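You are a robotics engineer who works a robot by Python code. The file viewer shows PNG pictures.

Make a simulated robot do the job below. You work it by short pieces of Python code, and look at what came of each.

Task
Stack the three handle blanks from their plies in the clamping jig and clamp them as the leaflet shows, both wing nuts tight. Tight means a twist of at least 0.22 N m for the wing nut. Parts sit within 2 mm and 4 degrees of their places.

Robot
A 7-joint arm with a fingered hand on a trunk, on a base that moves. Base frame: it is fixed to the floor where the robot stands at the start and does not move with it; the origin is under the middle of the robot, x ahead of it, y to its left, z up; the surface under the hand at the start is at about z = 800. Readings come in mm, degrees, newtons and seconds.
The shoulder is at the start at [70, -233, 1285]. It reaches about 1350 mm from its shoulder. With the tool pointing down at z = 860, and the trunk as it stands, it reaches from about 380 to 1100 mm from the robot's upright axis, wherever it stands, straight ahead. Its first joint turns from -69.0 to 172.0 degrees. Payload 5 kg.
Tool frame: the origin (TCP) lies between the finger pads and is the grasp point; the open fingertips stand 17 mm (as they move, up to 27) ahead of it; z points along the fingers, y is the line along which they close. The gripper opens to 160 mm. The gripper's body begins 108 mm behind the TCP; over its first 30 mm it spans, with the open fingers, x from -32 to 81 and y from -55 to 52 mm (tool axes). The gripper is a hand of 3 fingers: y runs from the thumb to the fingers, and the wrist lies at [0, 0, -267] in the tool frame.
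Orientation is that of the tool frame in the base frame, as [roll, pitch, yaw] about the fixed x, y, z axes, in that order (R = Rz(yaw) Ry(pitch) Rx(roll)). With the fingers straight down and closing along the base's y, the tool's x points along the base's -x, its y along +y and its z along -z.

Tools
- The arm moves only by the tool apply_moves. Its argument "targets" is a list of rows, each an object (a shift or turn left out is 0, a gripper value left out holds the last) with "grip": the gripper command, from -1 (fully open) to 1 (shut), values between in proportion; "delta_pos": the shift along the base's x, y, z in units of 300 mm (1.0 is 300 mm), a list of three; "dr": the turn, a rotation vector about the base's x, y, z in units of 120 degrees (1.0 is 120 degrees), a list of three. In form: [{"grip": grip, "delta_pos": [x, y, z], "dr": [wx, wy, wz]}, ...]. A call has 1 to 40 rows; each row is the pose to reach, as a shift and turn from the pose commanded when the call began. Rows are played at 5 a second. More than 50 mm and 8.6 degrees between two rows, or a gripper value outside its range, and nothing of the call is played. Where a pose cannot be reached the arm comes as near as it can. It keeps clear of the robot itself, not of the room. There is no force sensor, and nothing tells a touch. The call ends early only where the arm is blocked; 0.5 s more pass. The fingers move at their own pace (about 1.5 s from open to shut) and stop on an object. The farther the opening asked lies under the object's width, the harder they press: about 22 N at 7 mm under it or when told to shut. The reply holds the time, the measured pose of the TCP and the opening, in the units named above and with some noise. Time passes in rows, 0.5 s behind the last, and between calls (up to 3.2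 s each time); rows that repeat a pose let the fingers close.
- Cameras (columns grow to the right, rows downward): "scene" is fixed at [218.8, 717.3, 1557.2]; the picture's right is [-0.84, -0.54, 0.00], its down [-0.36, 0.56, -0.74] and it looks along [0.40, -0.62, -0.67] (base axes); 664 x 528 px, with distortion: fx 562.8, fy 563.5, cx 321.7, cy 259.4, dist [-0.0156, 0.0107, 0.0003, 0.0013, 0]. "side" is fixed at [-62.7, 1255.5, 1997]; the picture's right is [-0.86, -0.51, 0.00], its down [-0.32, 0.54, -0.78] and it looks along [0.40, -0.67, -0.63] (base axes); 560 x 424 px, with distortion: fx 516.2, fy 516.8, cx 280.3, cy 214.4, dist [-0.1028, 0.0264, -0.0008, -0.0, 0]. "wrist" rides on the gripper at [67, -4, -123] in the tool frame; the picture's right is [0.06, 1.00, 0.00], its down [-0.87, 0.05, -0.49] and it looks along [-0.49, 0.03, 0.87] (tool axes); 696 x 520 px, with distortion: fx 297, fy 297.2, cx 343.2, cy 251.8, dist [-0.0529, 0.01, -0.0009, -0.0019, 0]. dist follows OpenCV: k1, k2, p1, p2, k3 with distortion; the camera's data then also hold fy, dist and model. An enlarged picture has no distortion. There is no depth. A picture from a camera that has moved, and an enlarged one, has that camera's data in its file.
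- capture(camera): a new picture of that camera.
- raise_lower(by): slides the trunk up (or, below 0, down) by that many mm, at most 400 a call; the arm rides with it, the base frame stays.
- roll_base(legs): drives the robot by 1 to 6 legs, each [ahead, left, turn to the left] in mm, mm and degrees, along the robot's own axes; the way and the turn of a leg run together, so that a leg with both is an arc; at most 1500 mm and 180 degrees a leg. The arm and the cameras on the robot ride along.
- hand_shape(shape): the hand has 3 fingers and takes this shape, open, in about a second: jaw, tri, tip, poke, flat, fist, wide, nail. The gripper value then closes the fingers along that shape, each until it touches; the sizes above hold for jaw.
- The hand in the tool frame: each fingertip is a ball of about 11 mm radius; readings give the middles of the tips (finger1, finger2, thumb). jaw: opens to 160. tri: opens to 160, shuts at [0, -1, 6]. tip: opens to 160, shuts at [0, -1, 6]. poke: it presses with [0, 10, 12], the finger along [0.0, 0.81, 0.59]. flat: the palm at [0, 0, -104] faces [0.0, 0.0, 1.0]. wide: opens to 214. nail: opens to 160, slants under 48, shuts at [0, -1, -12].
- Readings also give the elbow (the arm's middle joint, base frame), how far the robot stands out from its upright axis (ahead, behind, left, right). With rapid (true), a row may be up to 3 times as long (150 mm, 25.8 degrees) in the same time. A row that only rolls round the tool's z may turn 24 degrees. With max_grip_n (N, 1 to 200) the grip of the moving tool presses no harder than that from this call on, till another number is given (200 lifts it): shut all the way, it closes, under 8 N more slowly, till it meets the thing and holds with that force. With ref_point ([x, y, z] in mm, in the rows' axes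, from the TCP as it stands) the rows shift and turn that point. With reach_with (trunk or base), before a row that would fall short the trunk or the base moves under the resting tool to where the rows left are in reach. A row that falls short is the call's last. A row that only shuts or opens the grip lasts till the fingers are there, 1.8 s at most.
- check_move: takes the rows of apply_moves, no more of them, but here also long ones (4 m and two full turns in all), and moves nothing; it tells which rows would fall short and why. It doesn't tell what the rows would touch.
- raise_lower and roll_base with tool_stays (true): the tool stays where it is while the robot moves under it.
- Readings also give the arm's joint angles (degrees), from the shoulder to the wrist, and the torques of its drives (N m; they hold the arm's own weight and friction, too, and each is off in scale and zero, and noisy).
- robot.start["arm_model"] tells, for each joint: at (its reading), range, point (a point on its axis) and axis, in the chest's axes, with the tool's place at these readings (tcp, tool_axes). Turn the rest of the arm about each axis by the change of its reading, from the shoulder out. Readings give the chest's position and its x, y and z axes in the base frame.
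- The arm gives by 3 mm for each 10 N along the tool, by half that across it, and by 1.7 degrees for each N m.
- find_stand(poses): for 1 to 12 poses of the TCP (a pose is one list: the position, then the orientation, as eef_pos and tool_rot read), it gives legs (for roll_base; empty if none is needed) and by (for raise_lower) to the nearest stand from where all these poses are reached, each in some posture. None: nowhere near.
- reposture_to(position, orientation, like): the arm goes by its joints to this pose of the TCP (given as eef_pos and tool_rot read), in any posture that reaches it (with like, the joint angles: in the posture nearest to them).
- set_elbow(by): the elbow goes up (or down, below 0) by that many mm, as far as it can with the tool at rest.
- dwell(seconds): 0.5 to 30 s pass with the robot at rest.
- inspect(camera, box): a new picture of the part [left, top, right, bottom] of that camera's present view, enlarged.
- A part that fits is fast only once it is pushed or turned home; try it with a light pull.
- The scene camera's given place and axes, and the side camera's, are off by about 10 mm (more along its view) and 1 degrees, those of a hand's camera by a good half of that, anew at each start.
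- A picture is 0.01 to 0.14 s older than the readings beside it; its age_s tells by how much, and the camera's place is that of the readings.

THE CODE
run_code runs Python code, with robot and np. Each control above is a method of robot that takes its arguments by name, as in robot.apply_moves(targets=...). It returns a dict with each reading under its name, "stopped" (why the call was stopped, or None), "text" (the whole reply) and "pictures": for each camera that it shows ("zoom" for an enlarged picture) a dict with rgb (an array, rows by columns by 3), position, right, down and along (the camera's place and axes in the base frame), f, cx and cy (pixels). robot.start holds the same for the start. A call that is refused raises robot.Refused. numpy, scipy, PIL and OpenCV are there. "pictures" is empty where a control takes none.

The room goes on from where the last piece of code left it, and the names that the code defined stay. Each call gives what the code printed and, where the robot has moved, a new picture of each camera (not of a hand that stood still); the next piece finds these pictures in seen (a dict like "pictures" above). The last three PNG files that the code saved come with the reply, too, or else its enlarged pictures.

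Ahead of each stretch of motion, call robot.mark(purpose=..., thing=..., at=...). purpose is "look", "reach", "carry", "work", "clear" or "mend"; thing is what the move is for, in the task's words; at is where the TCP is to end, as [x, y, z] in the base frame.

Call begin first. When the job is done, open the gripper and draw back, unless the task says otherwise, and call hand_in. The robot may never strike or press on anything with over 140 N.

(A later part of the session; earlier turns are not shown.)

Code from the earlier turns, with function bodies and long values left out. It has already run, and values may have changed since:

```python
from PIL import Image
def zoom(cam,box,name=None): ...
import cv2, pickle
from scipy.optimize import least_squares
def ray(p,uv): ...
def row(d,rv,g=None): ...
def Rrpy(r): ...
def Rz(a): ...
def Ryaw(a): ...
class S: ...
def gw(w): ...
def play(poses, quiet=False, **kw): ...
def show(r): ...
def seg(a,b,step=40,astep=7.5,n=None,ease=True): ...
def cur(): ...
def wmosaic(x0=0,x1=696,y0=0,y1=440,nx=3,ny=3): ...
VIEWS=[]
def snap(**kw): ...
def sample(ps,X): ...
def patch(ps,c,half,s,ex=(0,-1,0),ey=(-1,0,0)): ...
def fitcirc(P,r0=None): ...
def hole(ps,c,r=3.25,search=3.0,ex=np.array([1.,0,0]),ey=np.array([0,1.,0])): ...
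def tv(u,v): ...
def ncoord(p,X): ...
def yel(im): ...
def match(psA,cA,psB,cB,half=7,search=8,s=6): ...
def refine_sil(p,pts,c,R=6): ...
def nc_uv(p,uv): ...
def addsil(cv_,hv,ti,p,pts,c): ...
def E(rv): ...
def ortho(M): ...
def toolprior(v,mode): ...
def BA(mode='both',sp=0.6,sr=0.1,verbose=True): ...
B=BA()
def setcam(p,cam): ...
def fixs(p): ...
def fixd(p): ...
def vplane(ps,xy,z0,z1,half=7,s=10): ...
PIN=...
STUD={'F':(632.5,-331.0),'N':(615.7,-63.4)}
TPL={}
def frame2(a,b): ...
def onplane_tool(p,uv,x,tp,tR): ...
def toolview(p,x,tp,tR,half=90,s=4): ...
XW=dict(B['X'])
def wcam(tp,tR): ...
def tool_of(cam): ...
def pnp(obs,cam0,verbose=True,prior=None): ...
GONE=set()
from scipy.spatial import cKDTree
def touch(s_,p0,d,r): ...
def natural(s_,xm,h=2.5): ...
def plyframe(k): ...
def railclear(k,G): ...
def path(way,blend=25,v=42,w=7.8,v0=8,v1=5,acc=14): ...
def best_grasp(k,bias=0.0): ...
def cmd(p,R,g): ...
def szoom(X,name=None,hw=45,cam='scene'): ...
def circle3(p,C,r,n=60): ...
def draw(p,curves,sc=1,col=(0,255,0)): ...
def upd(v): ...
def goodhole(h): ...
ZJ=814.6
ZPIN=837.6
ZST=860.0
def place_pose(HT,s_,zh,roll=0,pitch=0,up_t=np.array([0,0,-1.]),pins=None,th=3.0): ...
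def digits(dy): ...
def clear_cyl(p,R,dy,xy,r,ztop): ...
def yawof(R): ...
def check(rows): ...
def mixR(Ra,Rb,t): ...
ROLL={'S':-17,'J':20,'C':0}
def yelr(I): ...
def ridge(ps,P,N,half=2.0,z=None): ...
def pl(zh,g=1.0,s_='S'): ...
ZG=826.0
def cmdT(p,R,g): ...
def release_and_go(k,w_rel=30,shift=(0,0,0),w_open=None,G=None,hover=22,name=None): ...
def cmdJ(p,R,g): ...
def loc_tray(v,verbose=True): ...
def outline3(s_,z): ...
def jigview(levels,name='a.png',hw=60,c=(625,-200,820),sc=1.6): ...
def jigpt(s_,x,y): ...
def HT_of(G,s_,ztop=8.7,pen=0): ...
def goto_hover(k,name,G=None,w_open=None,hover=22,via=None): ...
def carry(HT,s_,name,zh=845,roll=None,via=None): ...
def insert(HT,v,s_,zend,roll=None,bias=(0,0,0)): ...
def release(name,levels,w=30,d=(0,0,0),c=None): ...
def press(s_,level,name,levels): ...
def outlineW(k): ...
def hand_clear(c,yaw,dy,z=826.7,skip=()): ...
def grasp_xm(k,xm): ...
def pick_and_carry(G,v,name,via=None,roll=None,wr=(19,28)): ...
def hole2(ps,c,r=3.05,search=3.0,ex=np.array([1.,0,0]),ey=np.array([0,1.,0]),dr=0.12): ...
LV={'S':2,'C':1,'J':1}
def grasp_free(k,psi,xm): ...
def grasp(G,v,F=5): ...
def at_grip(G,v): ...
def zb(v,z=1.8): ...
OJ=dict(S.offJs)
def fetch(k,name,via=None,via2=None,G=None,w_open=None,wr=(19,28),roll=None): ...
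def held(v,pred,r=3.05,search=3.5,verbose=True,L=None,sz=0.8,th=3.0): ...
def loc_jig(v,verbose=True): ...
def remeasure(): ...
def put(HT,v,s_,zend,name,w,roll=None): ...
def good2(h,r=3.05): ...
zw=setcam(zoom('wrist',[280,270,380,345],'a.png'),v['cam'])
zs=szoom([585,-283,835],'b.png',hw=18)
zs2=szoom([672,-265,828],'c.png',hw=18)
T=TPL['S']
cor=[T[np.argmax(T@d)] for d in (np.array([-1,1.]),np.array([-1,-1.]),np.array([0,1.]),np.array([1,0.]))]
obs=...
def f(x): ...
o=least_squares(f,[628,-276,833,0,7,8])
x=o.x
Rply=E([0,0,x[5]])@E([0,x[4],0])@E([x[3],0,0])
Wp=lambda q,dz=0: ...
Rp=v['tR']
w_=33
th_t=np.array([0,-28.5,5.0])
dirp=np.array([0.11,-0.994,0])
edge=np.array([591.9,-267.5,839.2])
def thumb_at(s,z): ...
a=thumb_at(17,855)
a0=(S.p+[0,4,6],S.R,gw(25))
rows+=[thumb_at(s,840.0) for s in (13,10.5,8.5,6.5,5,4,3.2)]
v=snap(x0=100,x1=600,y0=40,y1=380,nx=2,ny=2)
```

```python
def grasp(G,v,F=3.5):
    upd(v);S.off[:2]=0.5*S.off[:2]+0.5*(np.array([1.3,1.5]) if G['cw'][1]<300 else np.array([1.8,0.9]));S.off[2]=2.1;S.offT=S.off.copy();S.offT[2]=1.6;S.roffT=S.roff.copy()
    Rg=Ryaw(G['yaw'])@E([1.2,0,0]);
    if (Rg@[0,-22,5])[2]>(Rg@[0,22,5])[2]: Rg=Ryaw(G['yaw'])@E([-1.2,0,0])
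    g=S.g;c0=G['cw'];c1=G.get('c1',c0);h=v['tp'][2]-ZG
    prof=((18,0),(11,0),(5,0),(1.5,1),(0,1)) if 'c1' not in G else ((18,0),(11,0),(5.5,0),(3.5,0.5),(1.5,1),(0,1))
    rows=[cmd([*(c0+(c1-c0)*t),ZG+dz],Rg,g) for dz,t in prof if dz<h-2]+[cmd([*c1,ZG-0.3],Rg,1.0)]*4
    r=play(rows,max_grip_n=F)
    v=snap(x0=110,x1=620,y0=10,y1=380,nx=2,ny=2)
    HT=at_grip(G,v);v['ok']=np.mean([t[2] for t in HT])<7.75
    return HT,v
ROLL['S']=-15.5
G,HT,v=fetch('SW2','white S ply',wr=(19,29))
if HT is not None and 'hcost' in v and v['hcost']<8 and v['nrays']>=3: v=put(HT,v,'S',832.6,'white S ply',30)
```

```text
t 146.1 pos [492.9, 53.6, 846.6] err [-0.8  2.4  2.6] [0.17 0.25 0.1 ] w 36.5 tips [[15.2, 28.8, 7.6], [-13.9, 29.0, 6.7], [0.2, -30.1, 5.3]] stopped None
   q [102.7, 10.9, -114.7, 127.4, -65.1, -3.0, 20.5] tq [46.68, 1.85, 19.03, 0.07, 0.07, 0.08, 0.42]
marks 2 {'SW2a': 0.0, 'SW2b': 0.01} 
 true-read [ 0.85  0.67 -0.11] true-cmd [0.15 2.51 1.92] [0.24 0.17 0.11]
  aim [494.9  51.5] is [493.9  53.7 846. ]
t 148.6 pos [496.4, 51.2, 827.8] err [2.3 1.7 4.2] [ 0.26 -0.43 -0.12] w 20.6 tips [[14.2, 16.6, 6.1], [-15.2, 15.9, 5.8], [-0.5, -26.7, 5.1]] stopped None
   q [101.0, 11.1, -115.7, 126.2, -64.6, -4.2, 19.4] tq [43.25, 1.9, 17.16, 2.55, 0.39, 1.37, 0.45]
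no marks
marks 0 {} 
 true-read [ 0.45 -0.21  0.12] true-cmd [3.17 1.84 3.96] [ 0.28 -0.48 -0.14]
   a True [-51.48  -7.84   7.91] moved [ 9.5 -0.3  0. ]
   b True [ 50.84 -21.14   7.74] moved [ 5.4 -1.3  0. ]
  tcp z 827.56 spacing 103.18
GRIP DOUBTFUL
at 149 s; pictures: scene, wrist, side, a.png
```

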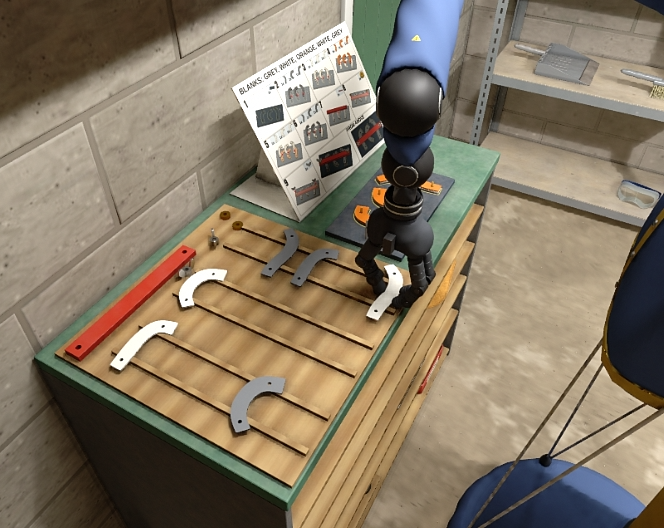

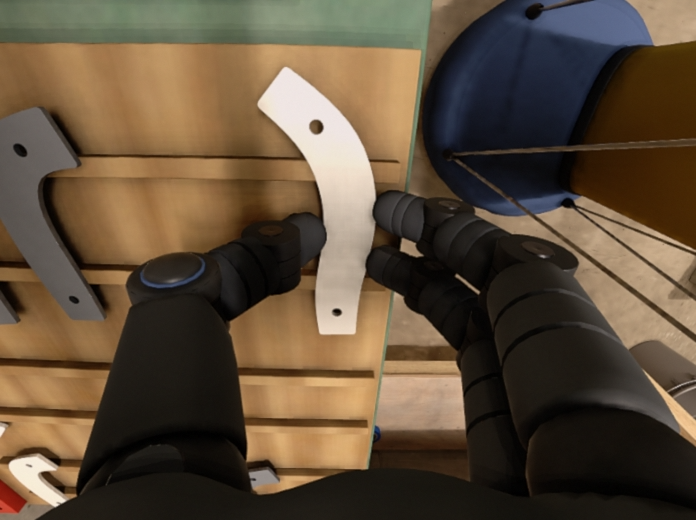

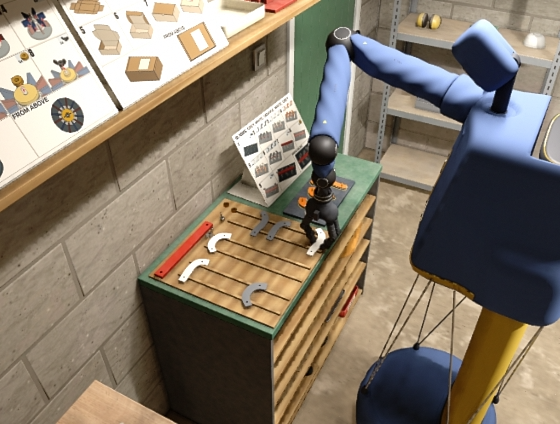

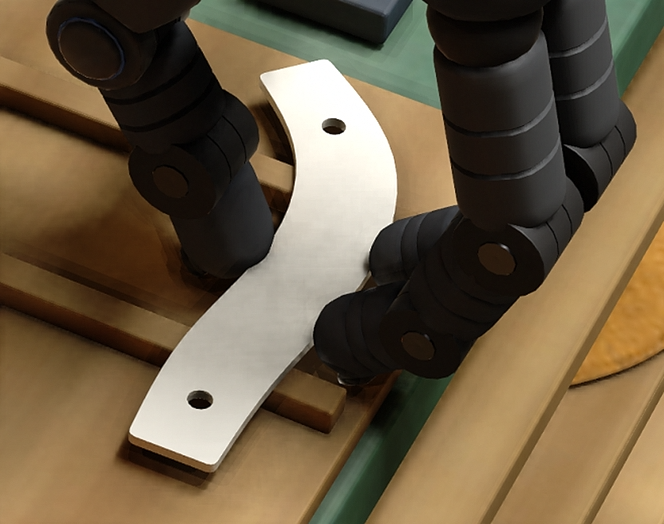

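```python
sg=1 if (Ryaw(90)@E([1.2,0,0])@[0,22,5])[2]<(Ryaw(90)@E([1.2,0,0])@[0,-22,5])[2] else -1
print('fingers-down sign',sg)
tt=np.array([0,-26.7,5.1]);P=S.p+S.R@tt;rows=[]
robot.mark(purpose='reach',thing='white S ply',at=[496,51,826.3])
for t in (0.5,1,1):
    R=S.R@E([sg*2.7*t,0,0]);rows.append((P-R@tt+np.array([0.8,0,0.8])*t,R,1.0))
r=play(rows)
v=snap(x0=0,x1=620,y0=10,y1=380,nx=3,ny=2)
for q,d in zip('ab',([9.5,-0.3,0],[5.4,-1.3,0])): XW['SW2'+q]=XW['SW2'+q]+d
HT=at_grip(G,v);print([(v['tp']+v['tR']@t).round(1) for t in v['tips']])
p=szoom(S.p,'a.png',40)
```

```text
fingers-down sign 1
t 149.3 pos [494.8, 51.7, 826.4] err [0.1 2.2 3.3] [ 0.04 -0.04 -0.12] w 20.8 tips [[15.5, 16.0, 6.1], [-15.2, 15.9, 5.8], [-0.5, -26.7, 5.1]] stopped None
   q [101.2, 10.3, -116.0, 127.3, -65.2, -6.8, 21.2] tq [45.03, 2.25, 17.38, 1.33, 0.18, 0.27, 0.48]
marks 3 {'JG2a': 0.0, 'JG2b': 0.01, 'SG1a': 0.0} 
 true-read [ 0.59 -0.15 -0.02] true-cmd [0.82 2.29 3.61] [ 0.08 -0.01 -0.08]
   a True [-51.35  -7.84   7.23] moved [-1.6  0.3  0. ]
   b True [ 50.82 -21.06   7.91] moved [-1.5  0.5  0. ]
  tcp z 826.75 spacing 103.03
[array([480.3,  35.7, 820.2]), array([479.3,  66.4, 820.4]), array([522.3,  53.3, 822.4])]
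at 149 s; pictures: scene, wrist, side, a.png
```

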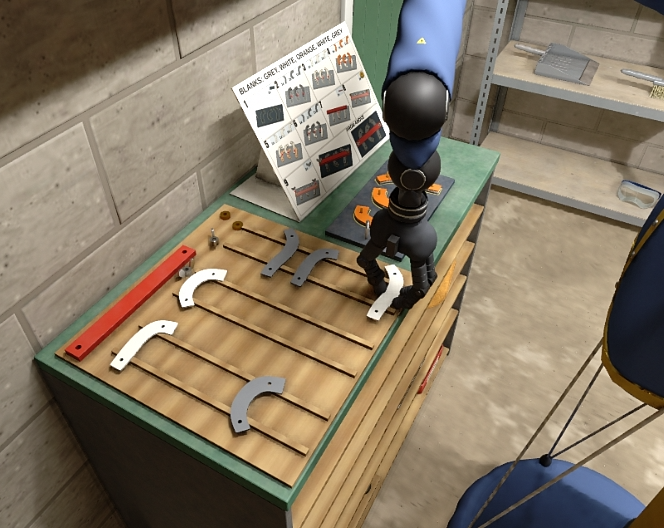

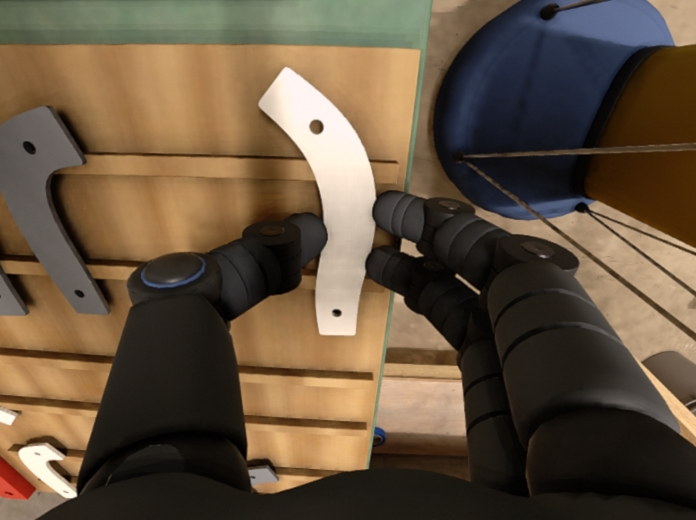

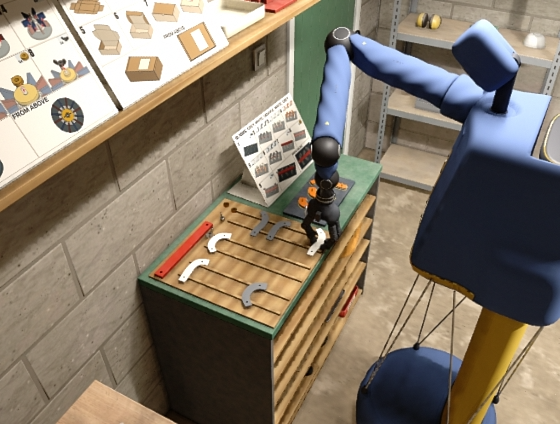

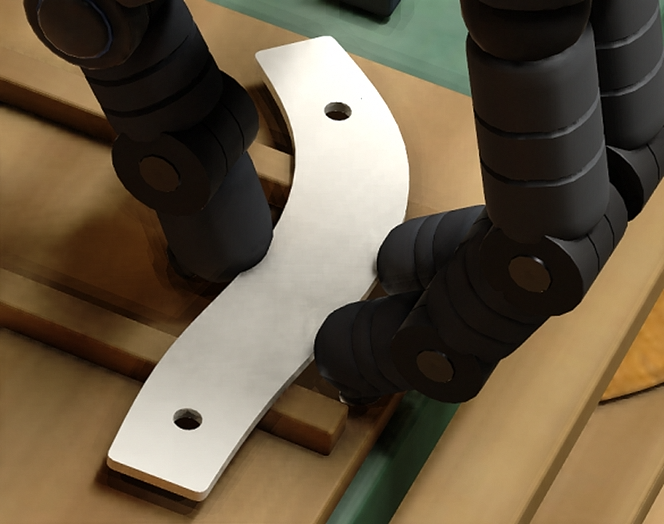

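```python
def grasp(G,v,F=3.5):
    upd(v);S.off[:2]=0.5*S.off[:2]+0.5*(np.array([1.3,1.6]) if G['cw'][1]<300 else np.array([1.8,0.9]));S.off[2]=2.0;S.offT=S.off.copy();S.offT[2]=1.6;S.roffT=S.roff.copy()
    Rg=Ryaw(G['yaw'])@E([1.0,0,0])
    g=S.g;c0=G['cw'];c1=G.get('c1',c0);h=v['tp'][2]-ZG;gm=gw(G['w']+6)
    prof=((18,0,g),(11,0,g),(5,0,g),(2,1,min(1,max(g,gm))),(0.5,1,max(g,gm))) if 'c1' not in G else ((18,0,g),(11,0,g),(5.5,0,g),(3.5,0.5,g),(1.8,1,g),(0.5,1,g))
    rows=[cmd([*(c0+(c1-c0)*t),ZG+dz],Rg,gg) for dz,t,gg in prof if dz<h-2]+[cmd([*c1,ZG-0.1],Rg,1.0)]*4
    r=play(rows,max_grip_n=F)
    v=snap(x0=0,x1=696,y0=10,y1=380,nx=3,ny=2)
    HT=at_grip(G,v);v['ok']=np.mean([t[2] for t in HT])<7.8
    return HT,v
S.offJ,S.roffJ=OJ['S']
HT,v=carry(HT,'S','white S ply');Image.fromarray(v['holeim']).save('b.png')
if S.last['width']>17 and v['hcost']<8 and v['nrays']>=3: v=put(HT,v,'S',832.6,'white S ply',30)
```

```text
t 153.6 pos [629.3, -289.4, 858.5] err [-0.7  2.6  0.9] [0.07 0.37 0.01] w 19.5 tips [[14.4, 17.3, 6.2], [-15.2, 15.9, 5.8], [0.6, -26.7, 4.9]] stopped None
   q [113.9, 34.3, -134.4, 123.5, -69.1, -5.0, -102.5] tq [45.86, -8.19, 17.76, -0.54, -0.9, -0.01, 0.51]
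outline pts 64 holes 0 res 0.02 sd [0.16 0.08 0.24] true-read [-1.1   0.09 -0.02 -0.03  0.02 -0.03] true-cmd [-1.6   1.91  0.65]
  hole 0 [(True, 3.03, 0.03, 1.0), (True, 3.08, 0.03, 1.0)]
  hole 1 [(True, 2.89, 0.07, 0.85), (True, 3.1, 0.03, 1.0)]
  tool [-51.3   -7.69   8.42] world [ 577.33 -289.36  846.11]
  tool [ 50.96 -20.52   8.67] world [ 678.18 -268.14  846.5 ]
  cost 3.4 spacing 103.06
  pins [ 577.55 -289.19] [ 678.31 -267.79]
t 155.2 pos [629.2, -291.1, 846.0] err [-0.8  0.4  1.2] [ 0.15  0.15 -0.1 ] w 19.2 tips [[14.4, 17.3, 6.2], [-15.2, 15.9, 5.8], [0.6, -26.7, 4.9]] stopped None
   q [112.7, 34.2, -134.6, 122.9, -68.6, -6.1, -102.6] tq [46.86, -6.74, 17.1, -1.12, -1.07, -0.26, 0.42]
outline pts 30 holes 0 res 0.02 sd [0.16 0.09 0.25] true-read [-0.64  0.71  0.28  0.02  0.   -0.  ] true-cmd [-0.92  1.95  1.15]
  hole-pin [0.46 0.28] top z 833.7
  hole-pin [0.52 0.2 ] top z 834.3
  brass share 1.0 moved in hand 0.39
  brass share 1.0 moved in hand 0.27
t 156.3 pos [629.3, -291.2, 846.0] err [-0.7  0.3  1.2] [ 0.27 -0.04 -0.2 ] w 28.7 tips [[15.0, 25.1, 6.5], [-15.1, 26.2, 5.6], [-0.3, -26.8, 5.4]] stopped None
   q [112.7, 34.2, -134.6, 122.9, -68.6, -6.1, -102.6] tq [47.18, -6.33, 17.18, -0.36, -1.04, -0.07, 0.36]
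at 156 s; pictures: scene, wrist, side, b.png, c.png, a.png
```

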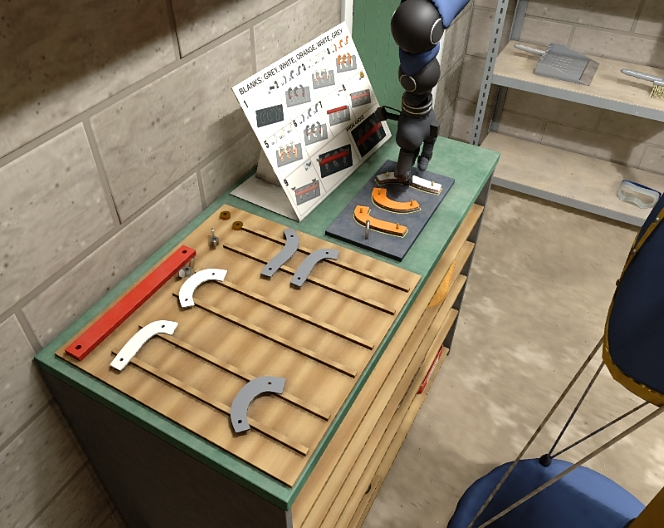

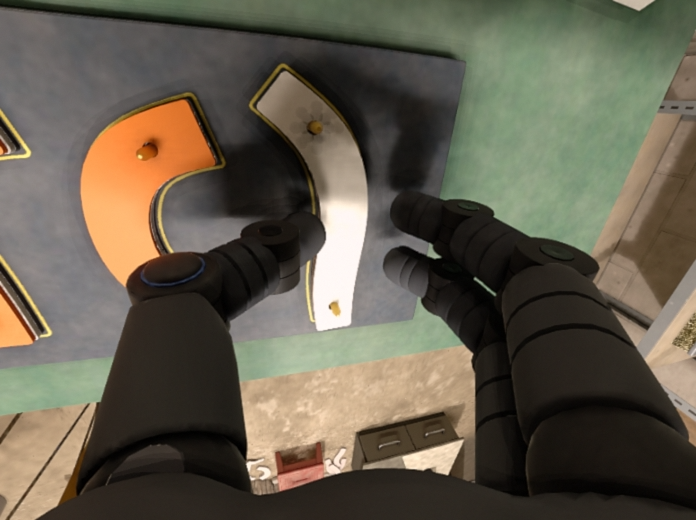

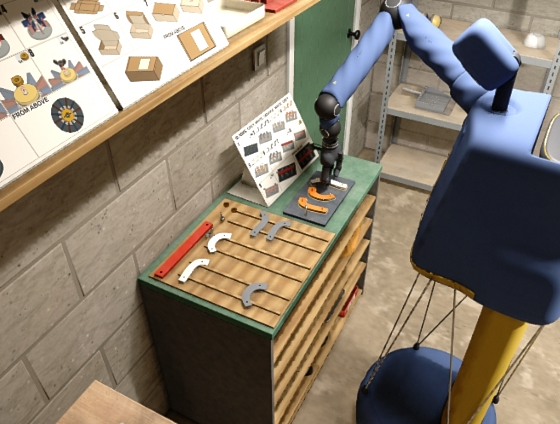

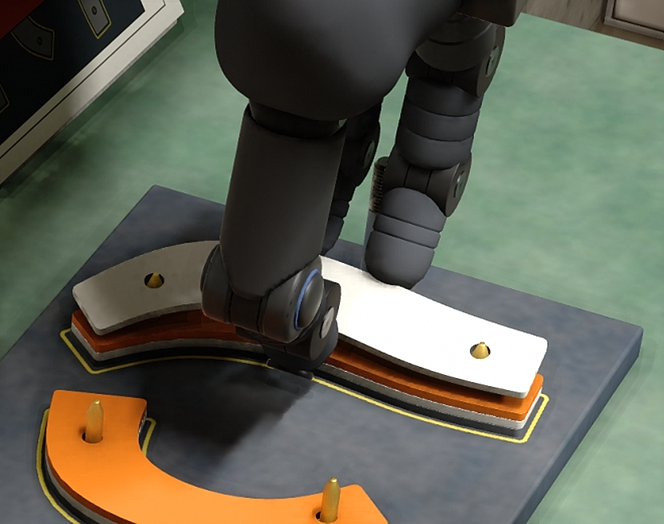

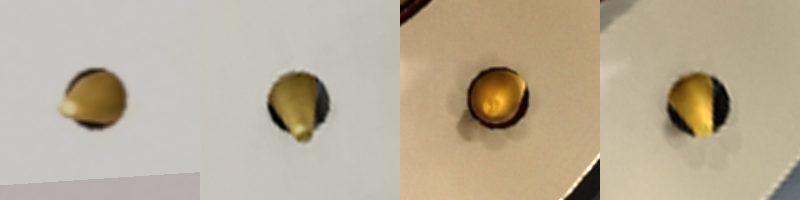

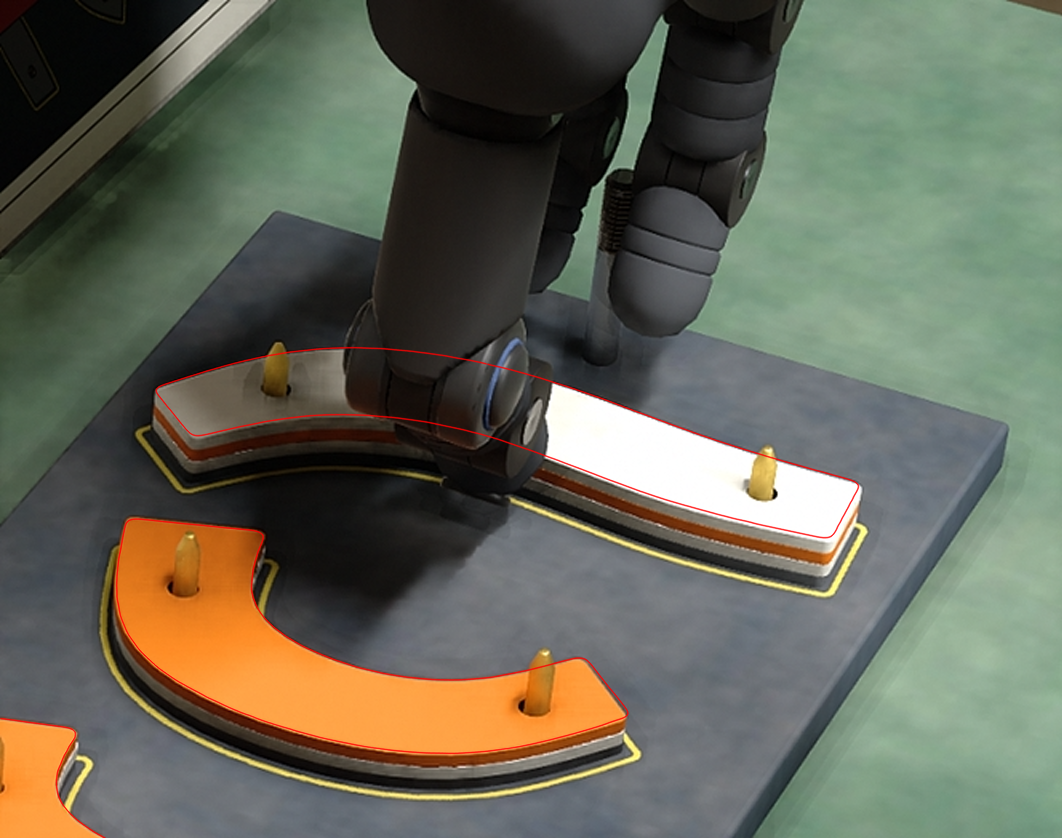

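```python
ROLL['J']=14.5
G,HT,v=fetch('JW1','white J ply',wr=(19,29),via=(715,40))
if HT is not None and 'hcost' in v and v['hcost']<8 and v['nrays']>=3 and S.last['width']>17: v=put(HT,v,'J',832.2,'white J ply',30)
```

```text
t 161.8 pos [800.2, 378.2, 845.8] err [-0.7  3.   1.4] [ 0.17 -0.14  0.17] w 35.7 tips [[14.8, 28.5, 6.7], [-15.0, 28.6, 6.5], [-0.1, -30.8, 5.1]] stopped None
   q [91.3, -22.6, -106.9, 45.5, -78.1, 12.4, -27.1] tq [55.48, 0.75, 17.24, -4.2, 0.12, 0.25, 0.41]
marks 2 {'JW1a': 0.0, 'JW1b': 0.0} 
 true-read [ 1.74 -0.57  0.09] true-cmd [1.34 1.7  1.24] [ 0.14 -0.17  0.13]
  aim [801.6 377.2] is [802.2 376.9 845.6]
t 164.1 pos [799.3, 378.1, 827.2] err [-0.7  2.2  3.3] [0.27 0.45 0.09] w 19.6 tips [[14.7, 22.7, 6.7], [-15.3, 24.6, 7.4], [0.5, -19.9, 5.4]] stopped None
   q [90.8, -22.9, -110.2, 45.8, -75.2, 14.2, -25.9] tq [53.05, 2.91, 13.72, -5.72, -0.1, -0.96, 0.35]
no marks
marks 0 {} 
 true-read [ 1.5 -0.7  0.4] true-cmd [1.   1.17 4.04] [0.21 0.46 0.11]
   a True [-42.61   7.18   8.4 ] moved [-4.8 -0.4  0. ]
   b True [45.03 16.76  8.12] moved [ 1.1 -0.9  0. ]
  tcp z 827.94 spacing 88.16
GRIP DOUBTFUL
at 164 s; pictures: scene, wrist, side, a.png
```

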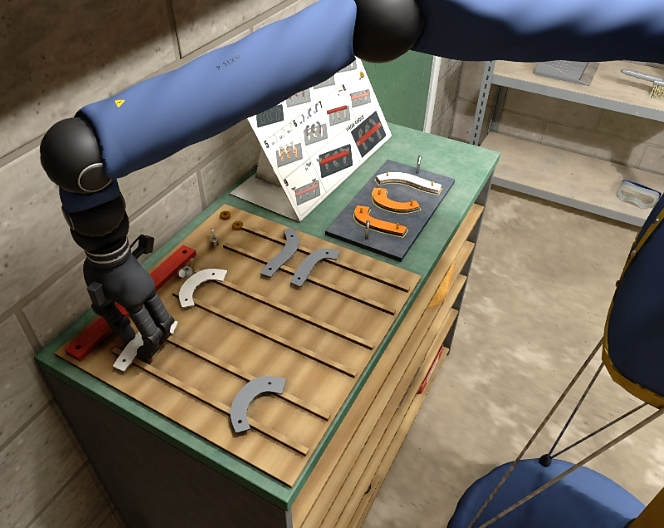

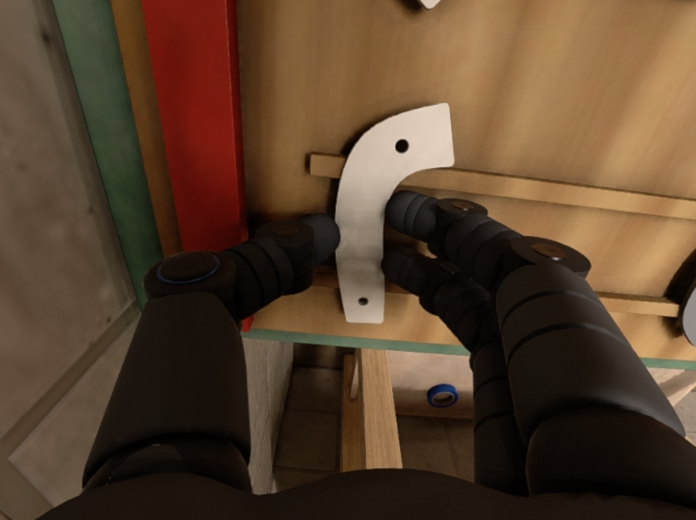

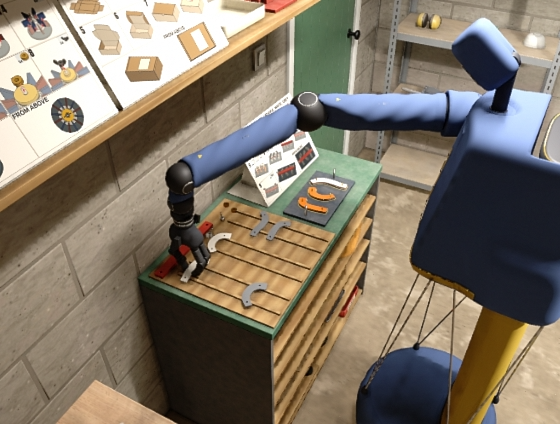

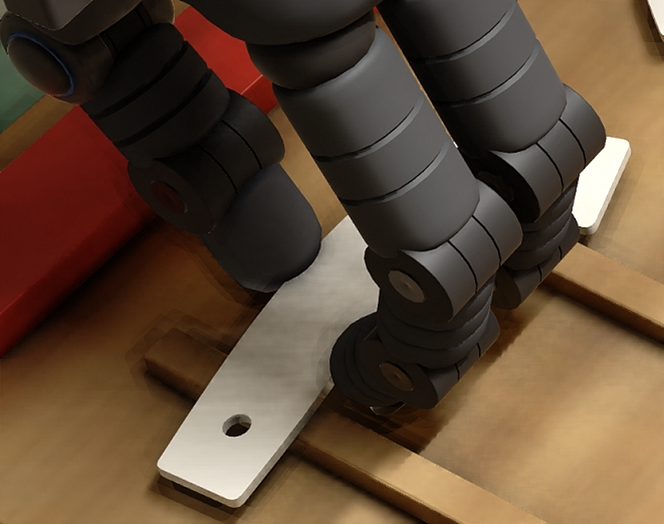

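```python
def grasp(G,v,F=3.5):
    upd(v);S.off[:2]=0.5*S.off[:2]+0.5*(np.array([1.3,1.6]) if G['cw'][1]<300 else np.array([1.8,0.9]));S.off[2]=1.9;S.offT=S.off.copy();S.offT[2]=1.6;S.roffT=S.roff.copy()
    Rg=Ryaw(G['yaw'])
    g=S.g;c0=G['cw'];c1=G.get('c1',c0);h=v['tp'][2]-ZG;gm=gw(G['w']+6)
    prof=((18,0,g),(11,0,g),(5,0,g),(2,1,min(1,max(g,gm))),(0.5,1,max(g,gm))) if 'c1' not in G else ((18,0,g),(11,0,g),(5.5,0,g),(3.5,0.5,g),(1.8,1,g),(0.5,1,g))
    rows=[cmd([*(c0+(c1-c0)*t),ZG+dz],Rg,gg) for dz,t,gg in prof if dz<h-2]+[cmd([*c1,ZG],Rg,1.0)]*4
    r=play(rows,max_grip_n=F)
    v=snap(x0=0,x1=696,y0=10,y1=380,nx=3,ny=2)
    HT=at_grip(G,v);v['ok']=np.mean([t[2] for t in HT])<7.8
    return HT,v
def at_grip(G,v):
    GONE.add(G['k']);loc_tray(v)
    ps=[setcam(q,v['cam']) for q in v['ps']];HT=[];oks=[]
    for q in 'ab':
        h=hole(ps,XW[G['k']+q],r=3.05,search=9);ok=goodhole(h);oks.append(ok)
        HT.append(v['tR'].T@((h[0] if ok else XW[G['k']+q])-v['tp']));print('  ',q,ok,'moved',(h[0]-XW[G['k']+q]).round(1) if ok else None)
    L={'J':87.85,'C':76.63,'S':102.96}[G['k'][0]];sc=L/np.linalg.norm(HT[0]-HT[1])
    if all(oks) and abs(sc-1)<0.015: HT=[B['mt']+(t-B['mt'])*sc for t in HT]
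    print('  tcp z',v['tp'][2].round(2),'scale',round(sc,4),[t.round(2) for t in HT]);return HT
tt=np.array([0,23.5,6.1]);P=S.p+S.R@tt;R=S.R@E([-1.0,0,0])
robot.mark(purpose='reach',thing='white J ply',at=[801,377,826.5])
r=play([(P-R@tt+[-0.5,0,0.3],R,1.0)]*2)
v=snap(x0=0,x1=696,y0=10,y1=380,nx=3,ny=2);HT=at_grip(G,v)
if np.mean([t[2] for t in HT])<7.85:
    S.offJ,S.roffJ=OJ['J'];HT,v=carry(HT,'J','white J ply',via=(705,40));Image.fromarray(v['holeim']).save('b.png')
    if S.last['width']>17 and v['hcost']<8 and v['nrays']>=3: v=put(HT,v,'J',832.2,'white J ply',30)
```

```text
t 164.8 pos [799.2, 378.0, 827.0] err [-0.5  2.1  3.2] [ 0.12  0.03 -0.01] w 19.7 tips [[15.6, 21.9, 7.2], [-15.3, 24.6, 7.4], [0.5, -19.9, 5.4]] stopped None
   q [90.7, -23.3, -110.3, 44.9, -75.6, 14.8, -26.2] tq [52.04, 2.43, 14.58, -3.82, -0.48, -0.19, 0.4]
no marks
marks 0 {} 
 true-read [ 1.5 -0.7  0.4] true-cmd [1.09 1.17 4.26] [ 0.11  0.04 -0.08]
   a True moved [-5.1 -0.1  0. ]
   b True moved [ 0.9 -0.8  0. ]
  tcp z 828.06 scale 0.9943 [array([-42.24,   7.18,   7.7 ]), array([45.14, 16.29,  7.73])]
t 169.7 pos [615.7, -109.9, 857.9] err [-0.   0.8  1. ] [0.18 0.32 0.14] w 0.0 tips [[15.4, 6.8, 6.0], [-14.8, 8.3, 4.5], [-0.1, -7.0, 4.3]] stopped None
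   q [102.7, 41.6, -117.6, 124.1, -54.5, -1.2, -103.1] tq [46.18, -2.58, 19.57, 0.03, 0.95, 0.08, 0.3]
outline pts 16 holes 2 res 0.02 sd [0.17 0.1  0.1 ] true-read [-0.11 -0.01  1.1   0.04 -0.01 -0.01] true-cmd [0.57 1.19 1.37]
  hole 0 [None, None]
  hole 1 [(True, 2.95, 0.05, 0.69), None]
  tool [-39.93   7.42   8.6 ] world [ 576.88 -115.88  846.89]
  tool [47.38 17.18  8.66] world [ 664.51 -122.18  846.89]
  cost 0.6 spacing 87.85
  pins [ 574.38 -115.26] [ 662.04 -121.  ]
at 170 s; pictures: scene, wrist, side, a.png, b.png
```

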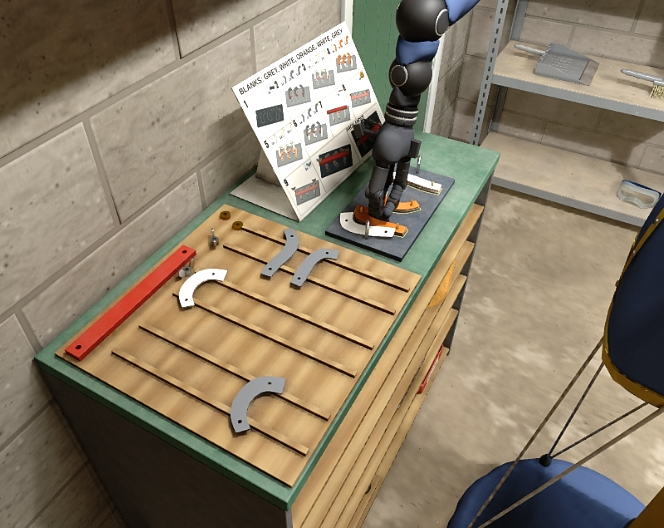

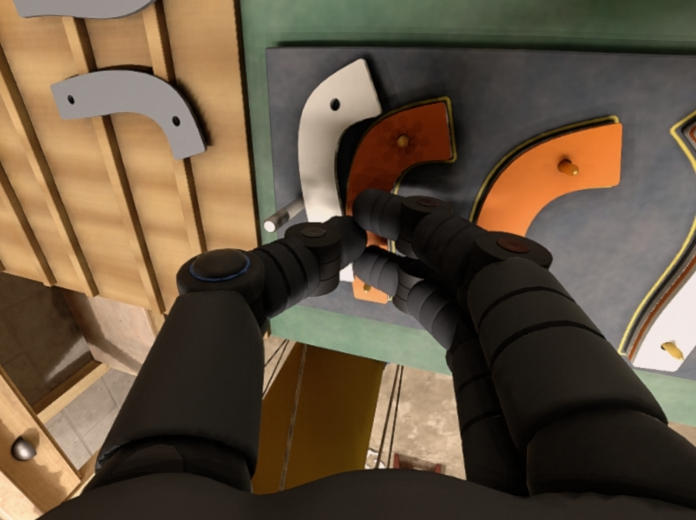

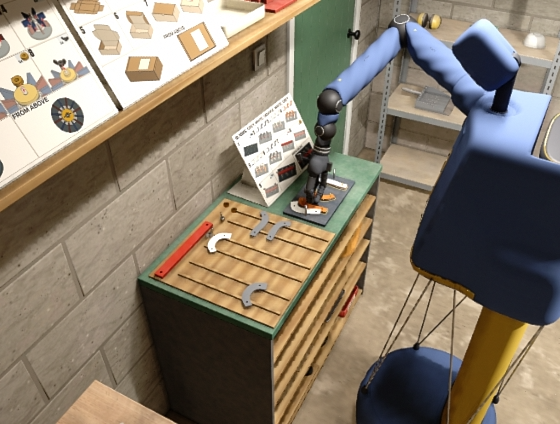

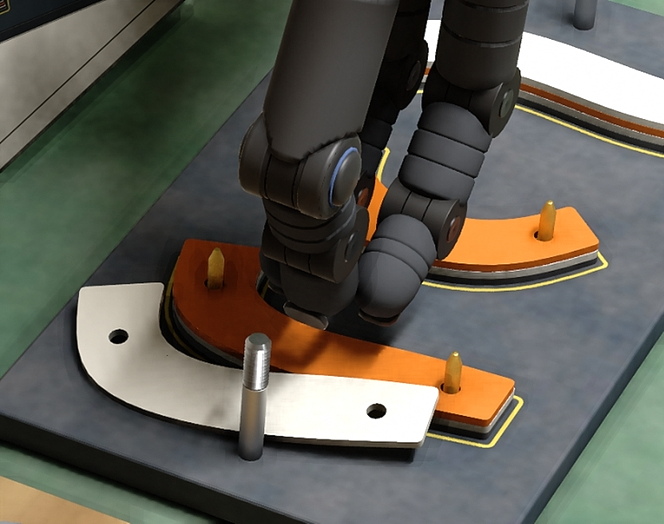

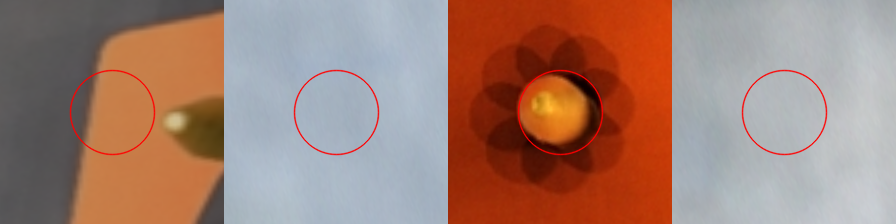

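```python
v=VIEWS[-1]
zs=szoom([600,-85,820],'a.png',hw=22);zs2=szoom([665,-85,820],'b.png',hw=22)
zw=setcam(zoom('wrist',[255,40,465,240],'c.png'),v['cam'])
```

```text
at 170 s; pictures: a.png, b.png, c.png
```

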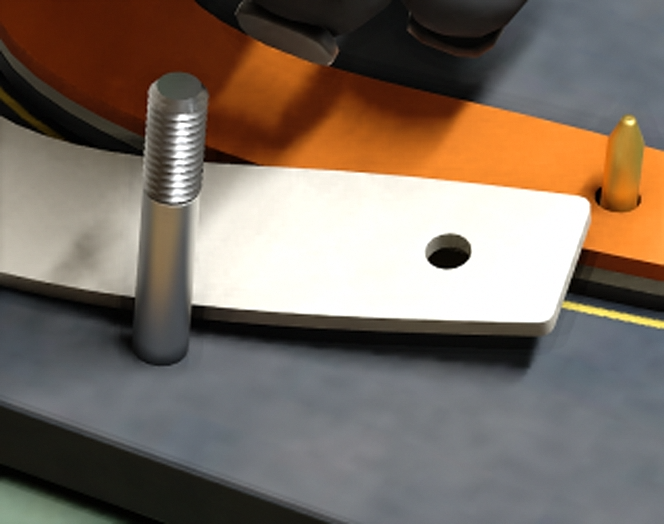

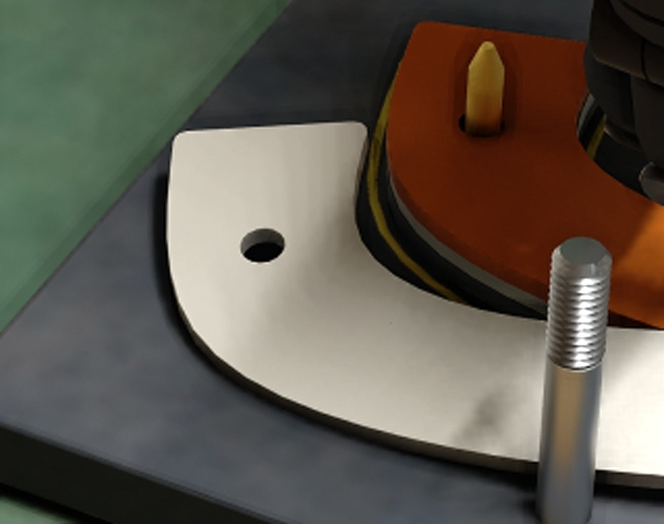

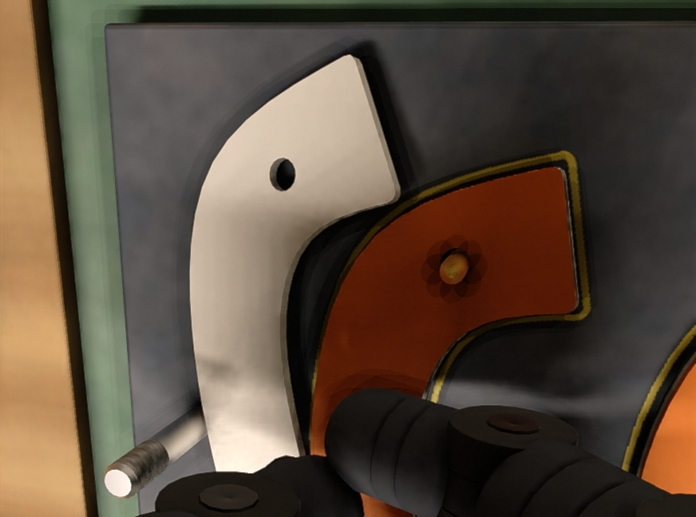

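```python
T=TPL['J'];cor=[T[np.argmax(T@np.array(d))] for d in ([-1,1.],[-1,-1.],[0.3,-1.],[1,-0.3])];print(np.round(cor,1))
obs=[(zs,(448,251),(-43.9,0)),(zs2,(262.5,245),(43.9,0)),(zw,(282,174.5),(43.9,0)),(zs,(549,321),cor[0]),(zs,(588,199),cor[1]),(zs2,(364,125),cor[2]),(zs2,(176,134),cor[3]),(zw,(392,197),cor[2]),(zw,(352,56),cor[3])]
def fitpose(obs,x0):
    def f(x):
        R=E([0,0,x[5]])@E([0,x[4],0])@E([x[3],0,0]);return np.concatenate([np.cross(ray(p,uv)[0],x[:3]+R@np.r_[q,0]-p['position']) for p,uv,q in obs])
    o=least_squares(f,x0);x=o.x;print(x.round(2),np.abs(o.fun).max().round(2));return x[:3],E([0,0,x[5]])@E([0,x[4],0])@E([x[3],0,0])
Pp,Rply=fitpose(obs,[630,-85,822,-10,3,5]);Wp=lambda q,dz=0:Pp+Rply@np.r_[q,-dz]
for xx in (-58,-50,-40,-30,-15,0,15,30,45,60):
    m=T[np.abs(T[:,0]-xx)<0.3];print(xx,Wp(m[m[:,1].argmax()]).round(1),Wp(m[m[:,1].argmin()]).round(1))
def topplot(polys,circs,name,x0=540,x1=720,y0=-180,y1=0,s=5):
    im=np.full((int((x1-x0)*s),int((y1-y0)*s),3),255,np.uint8);tr=lambda P:np.c_[(y1-P[:,1])*s,(x1-P[:,0])*s].astype(np.int32)
    for x in range(x0,x1,20): cv2.line(im,(0,int((x1-x)*s)),(9999,int((x1-x)*s)),(225,225,225));cv2.putText(im,str(x),(2,int((x1-x)*s)),0,0.4,(0,0,0))
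    for y in range(y0,y1,20): cv2.line(im,(int((y1-y)*s),0),(int((y1-y)*s),9999),(225,225,225));cv2.putText(im,str(y),(int((y1-y)*s),12),0,0.4,(0,0,0))
    for P,c in polys: cv2.polylines(im,[tr(np.array(P))],True,c,2)
    for p,r,c in circs: cv2.circle(im,tuple(tr(np.array([p[:2]]))[0].tolist()),int(r*s),c,2)
    Image.fromarray(im).save(name)
PLATE=np.array([[718.4,-346.4],[550,-355.8],[530.4,-49.4],[698.1,-37.7]])
topplot([(np.array([Wp(q) for q in T]),(0,0,255)),(outline3('J',0),(255,128,0)),(outline3('C',0),(255,128,0)),(PLATE,(0,0,0))],[(STUD['N'],3.8,(0,0,0))]+[(PIN[k],2.5,(150,120,0)) for k in PIN],'a.png',x0=520)
```

```text
[[-60.2   6.5]
 [-58.  -14.2]
 [ 42.1 -24.6]
 [ 63.5 -14.1]]
[630.44 -85.98 824.32 -12.75   2.72   4.5 ] 1.28
-58 [572.1 -83.1 825.4] [ 574.1 -104.4  830.2]
-50 [580.  -79.8 824.4] [ 581.7 -103.1  829.7]
-40 [589.7 -75.9 823.2] [ 591.5 -100.3  828.8]
-30 [599.4 -72.2 822.1] [601.3 -97.2 827.8]
-15 [614.  -67.3 820.5] [615.8 -92.1 826.2]
0 [628.5 -63.6 819.2] [630.4 -87.2 824.6]
15 [643.4 -61.2 818.3] [645.4 -84.5 823.5]
30 [658.  -60.8 817.7] [660.9 -87.8 823.8]
45 [673.6 -65.1 818.3] [ 677.  -105.3  827.4]
60 [690.2 -84.1 822.1] [691.5 -97.5 825.2]
at 170 s; pictures: a.png
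```

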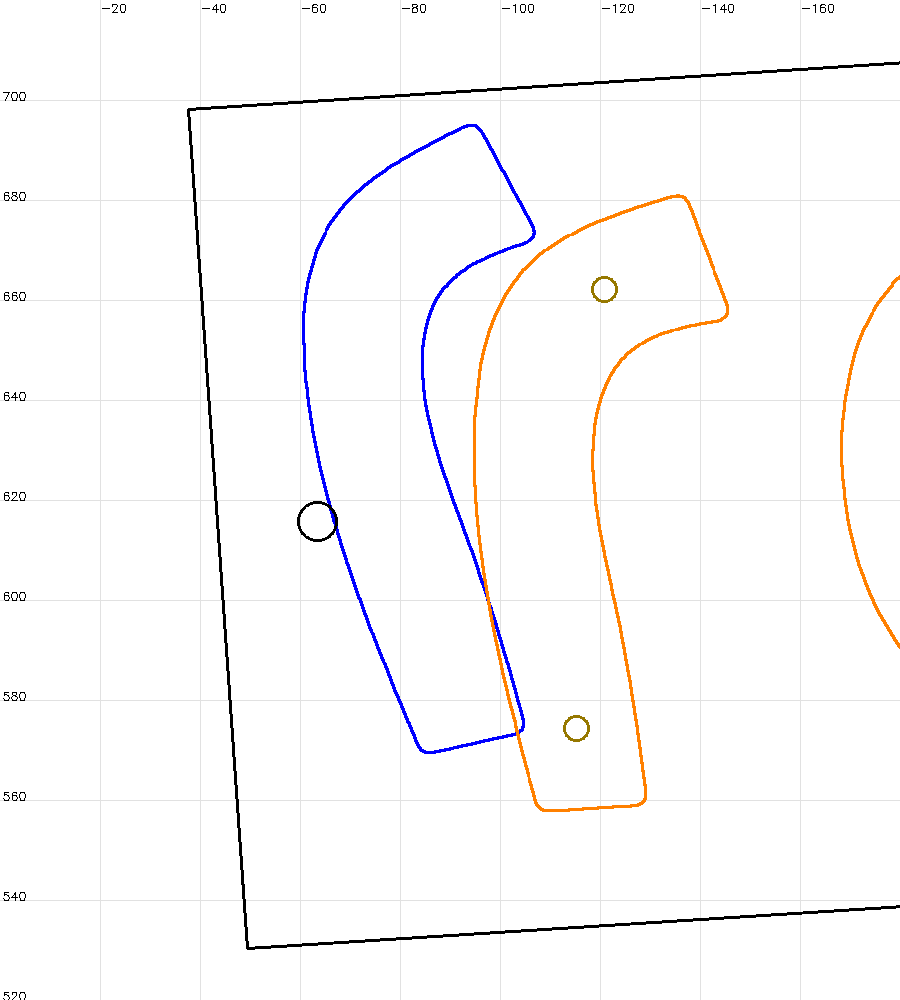

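```python
Rpush=Ryaw(101)@E([-16,0,0])@E([0,-10,0]);WP=60;th_t=np.array([0,-41.5,5.3])
def tcp_for_thumb(x,y,z): return np.array([x,y,z])-Rpush@th_t
def clear_stack(p,R,dy,s_,n):
    O=outline3(s_,ZJ+3*n)[::2];kd=cKDTree(O);best=(1e9,None)
    for nm,a,b,rad in digits(dy):
        P=p+(a+np.linspace(0,1,15)[:,None]*(b-a))@R.T;d=kd.query(P)[0].min()-rad
        if d<best[0]:best=(round(float(d),1),nm)
    return best
PATH=[(551,-92.5),(563,-91),(575,-88.8),(587,-86.2),(597,-84),(607,-82.2),(616,-81.3),(622,-80.8),(628,-80.3)]
for x,y in PATH:
    p=tcp_for_thumb(x,y,828.3);print(x,y,p.round(1),clear_cyl(p,Rpush,82,np.array(STUD['N']),3.8,ZST),clear_cyl(p,Rpush,82,PIN['Ja'],2.5,ZPIN),clear_stack(p,Rpush,82,'J',3))
S.off=np.array([0.5,1.8,1.4]);S.roff=E([0.15,0.25,0])
p0=tcp_for_thumb(551,-92.5,828.3)
rows=path([(S.p+[0,0,30],S.R,gw(20)),cmd(p0+[0,0,62],mixR(S.R,Rpush,0.95),gw(WP)),cmd(p0+[0,0,30],Rpush,gw(WP)),cmd(p0+[0,0,12],Rpush,gw(WP))],blend=20,v1=4)
check(rows)
```

```text
551 -92.5 [ 513.4 -100.7  844.8] (24.7, 'tm') (10.2, 'tm') (5.3, 't')
563 -91 [525.4 -99.2 844.8] (18.1, 'tm') (9.1, 't') (3.3, 't')
575 -88.8 [537.4 -97.  844.8] (11.9, 'tm') (11.7, 't') (2.5, 't')
587 -86.2 [549.4 -94.4 844.8] (7.2, 'tm') (17.0, 't') (2.3, 't')
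597 -84 [559.4 -92.2 844.8] (4.7, 'tm') (23.9, 't') (2.6, 't')
607 -82.2 [569.4 -90.4 844.8] (3.4, 't') (30.5, 'f') (2.8, 't')
616 -81.3 [578.4 -89.5 844.8] (1.9, 't') (22.0, 'f') (2.7, 't')
622 -80.8 [584.4 -89.  844.8] (2.6, 't') (16.5, 'f') (2.8, 't')
628 -80.3 [590.4 -88.5 844.8] (5.0, 't') (11.2, 'f') (3.1, 't')
16 every row is in reach
fingertips at the last pose, as now bent (base frame): [[507.0, -116.0, 850.0], [501.0, -88.0, 857.0], [518.0, -99.0, 851.0]]
at 170 s; pictures: scene, wrist, side
```

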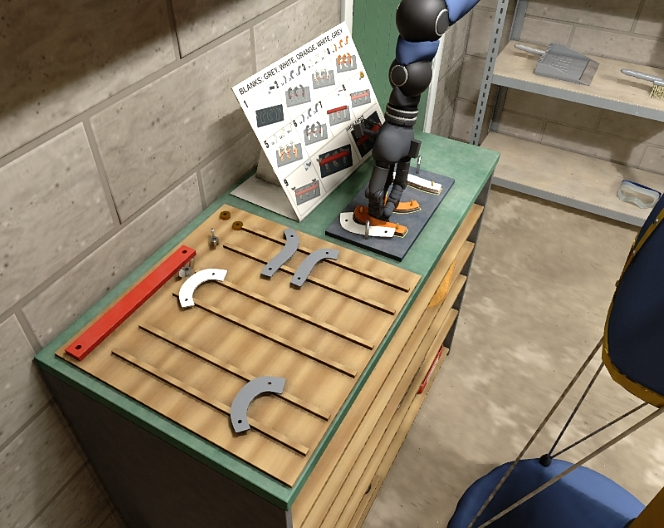

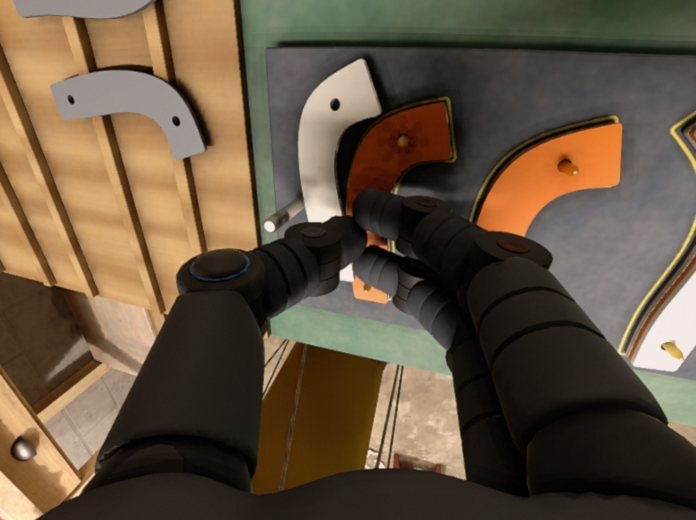

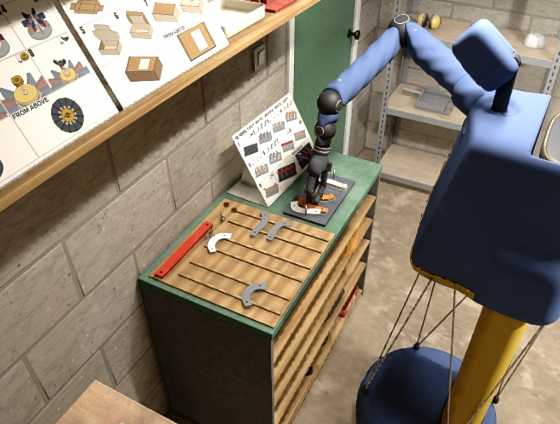

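```python
robot.mark(purpose='mend',thing='white J ply',at=tcp_for_thumb(628,-80.3,828.3).round(1).tolist())
r=play(rows)
v=snap(x0=0,x1=696,y0=0,y1=400,nx=3,ny=2);loc_jig(v);print(v['tp']+v['tR']@v['tips'][2])
p=szoom([570,-85,830],hw=40);C=v['tp']+v['tR']@th_t;Image.fromarray(draw(p,[circle3(p,C,12)],1.5)).save('a.png')
```

```text
t 173.4 pos [513.2, -99.2, 856.7] err [0.3 3.3 1.3] [0.16 0.12 0.06] w 58.9 tips [[14.9, 39.9, 5.9], [-15.1, 40.9, 6.5], [0.1, -42.6, 4.5]] stopped None
   q [99.7, 36.0, -113.7, 124.9, -65.0, 13.9, -12.6] tq [46.31, -1.9, 19.68, 1.09, 0.51, 0.5, 0.43]
outline pts 57 holes 0 res 0.02 sd [0.12 0.13 0.24] true-read [ 0.35  0.16  0.16 -0.   -0.02  0.01] true-cmd [0.68 2.72 1.11]
[552.51731737 -91.52863973 840.58136726]
at 173 s; pictures: scene, wrist, side, a.png
```

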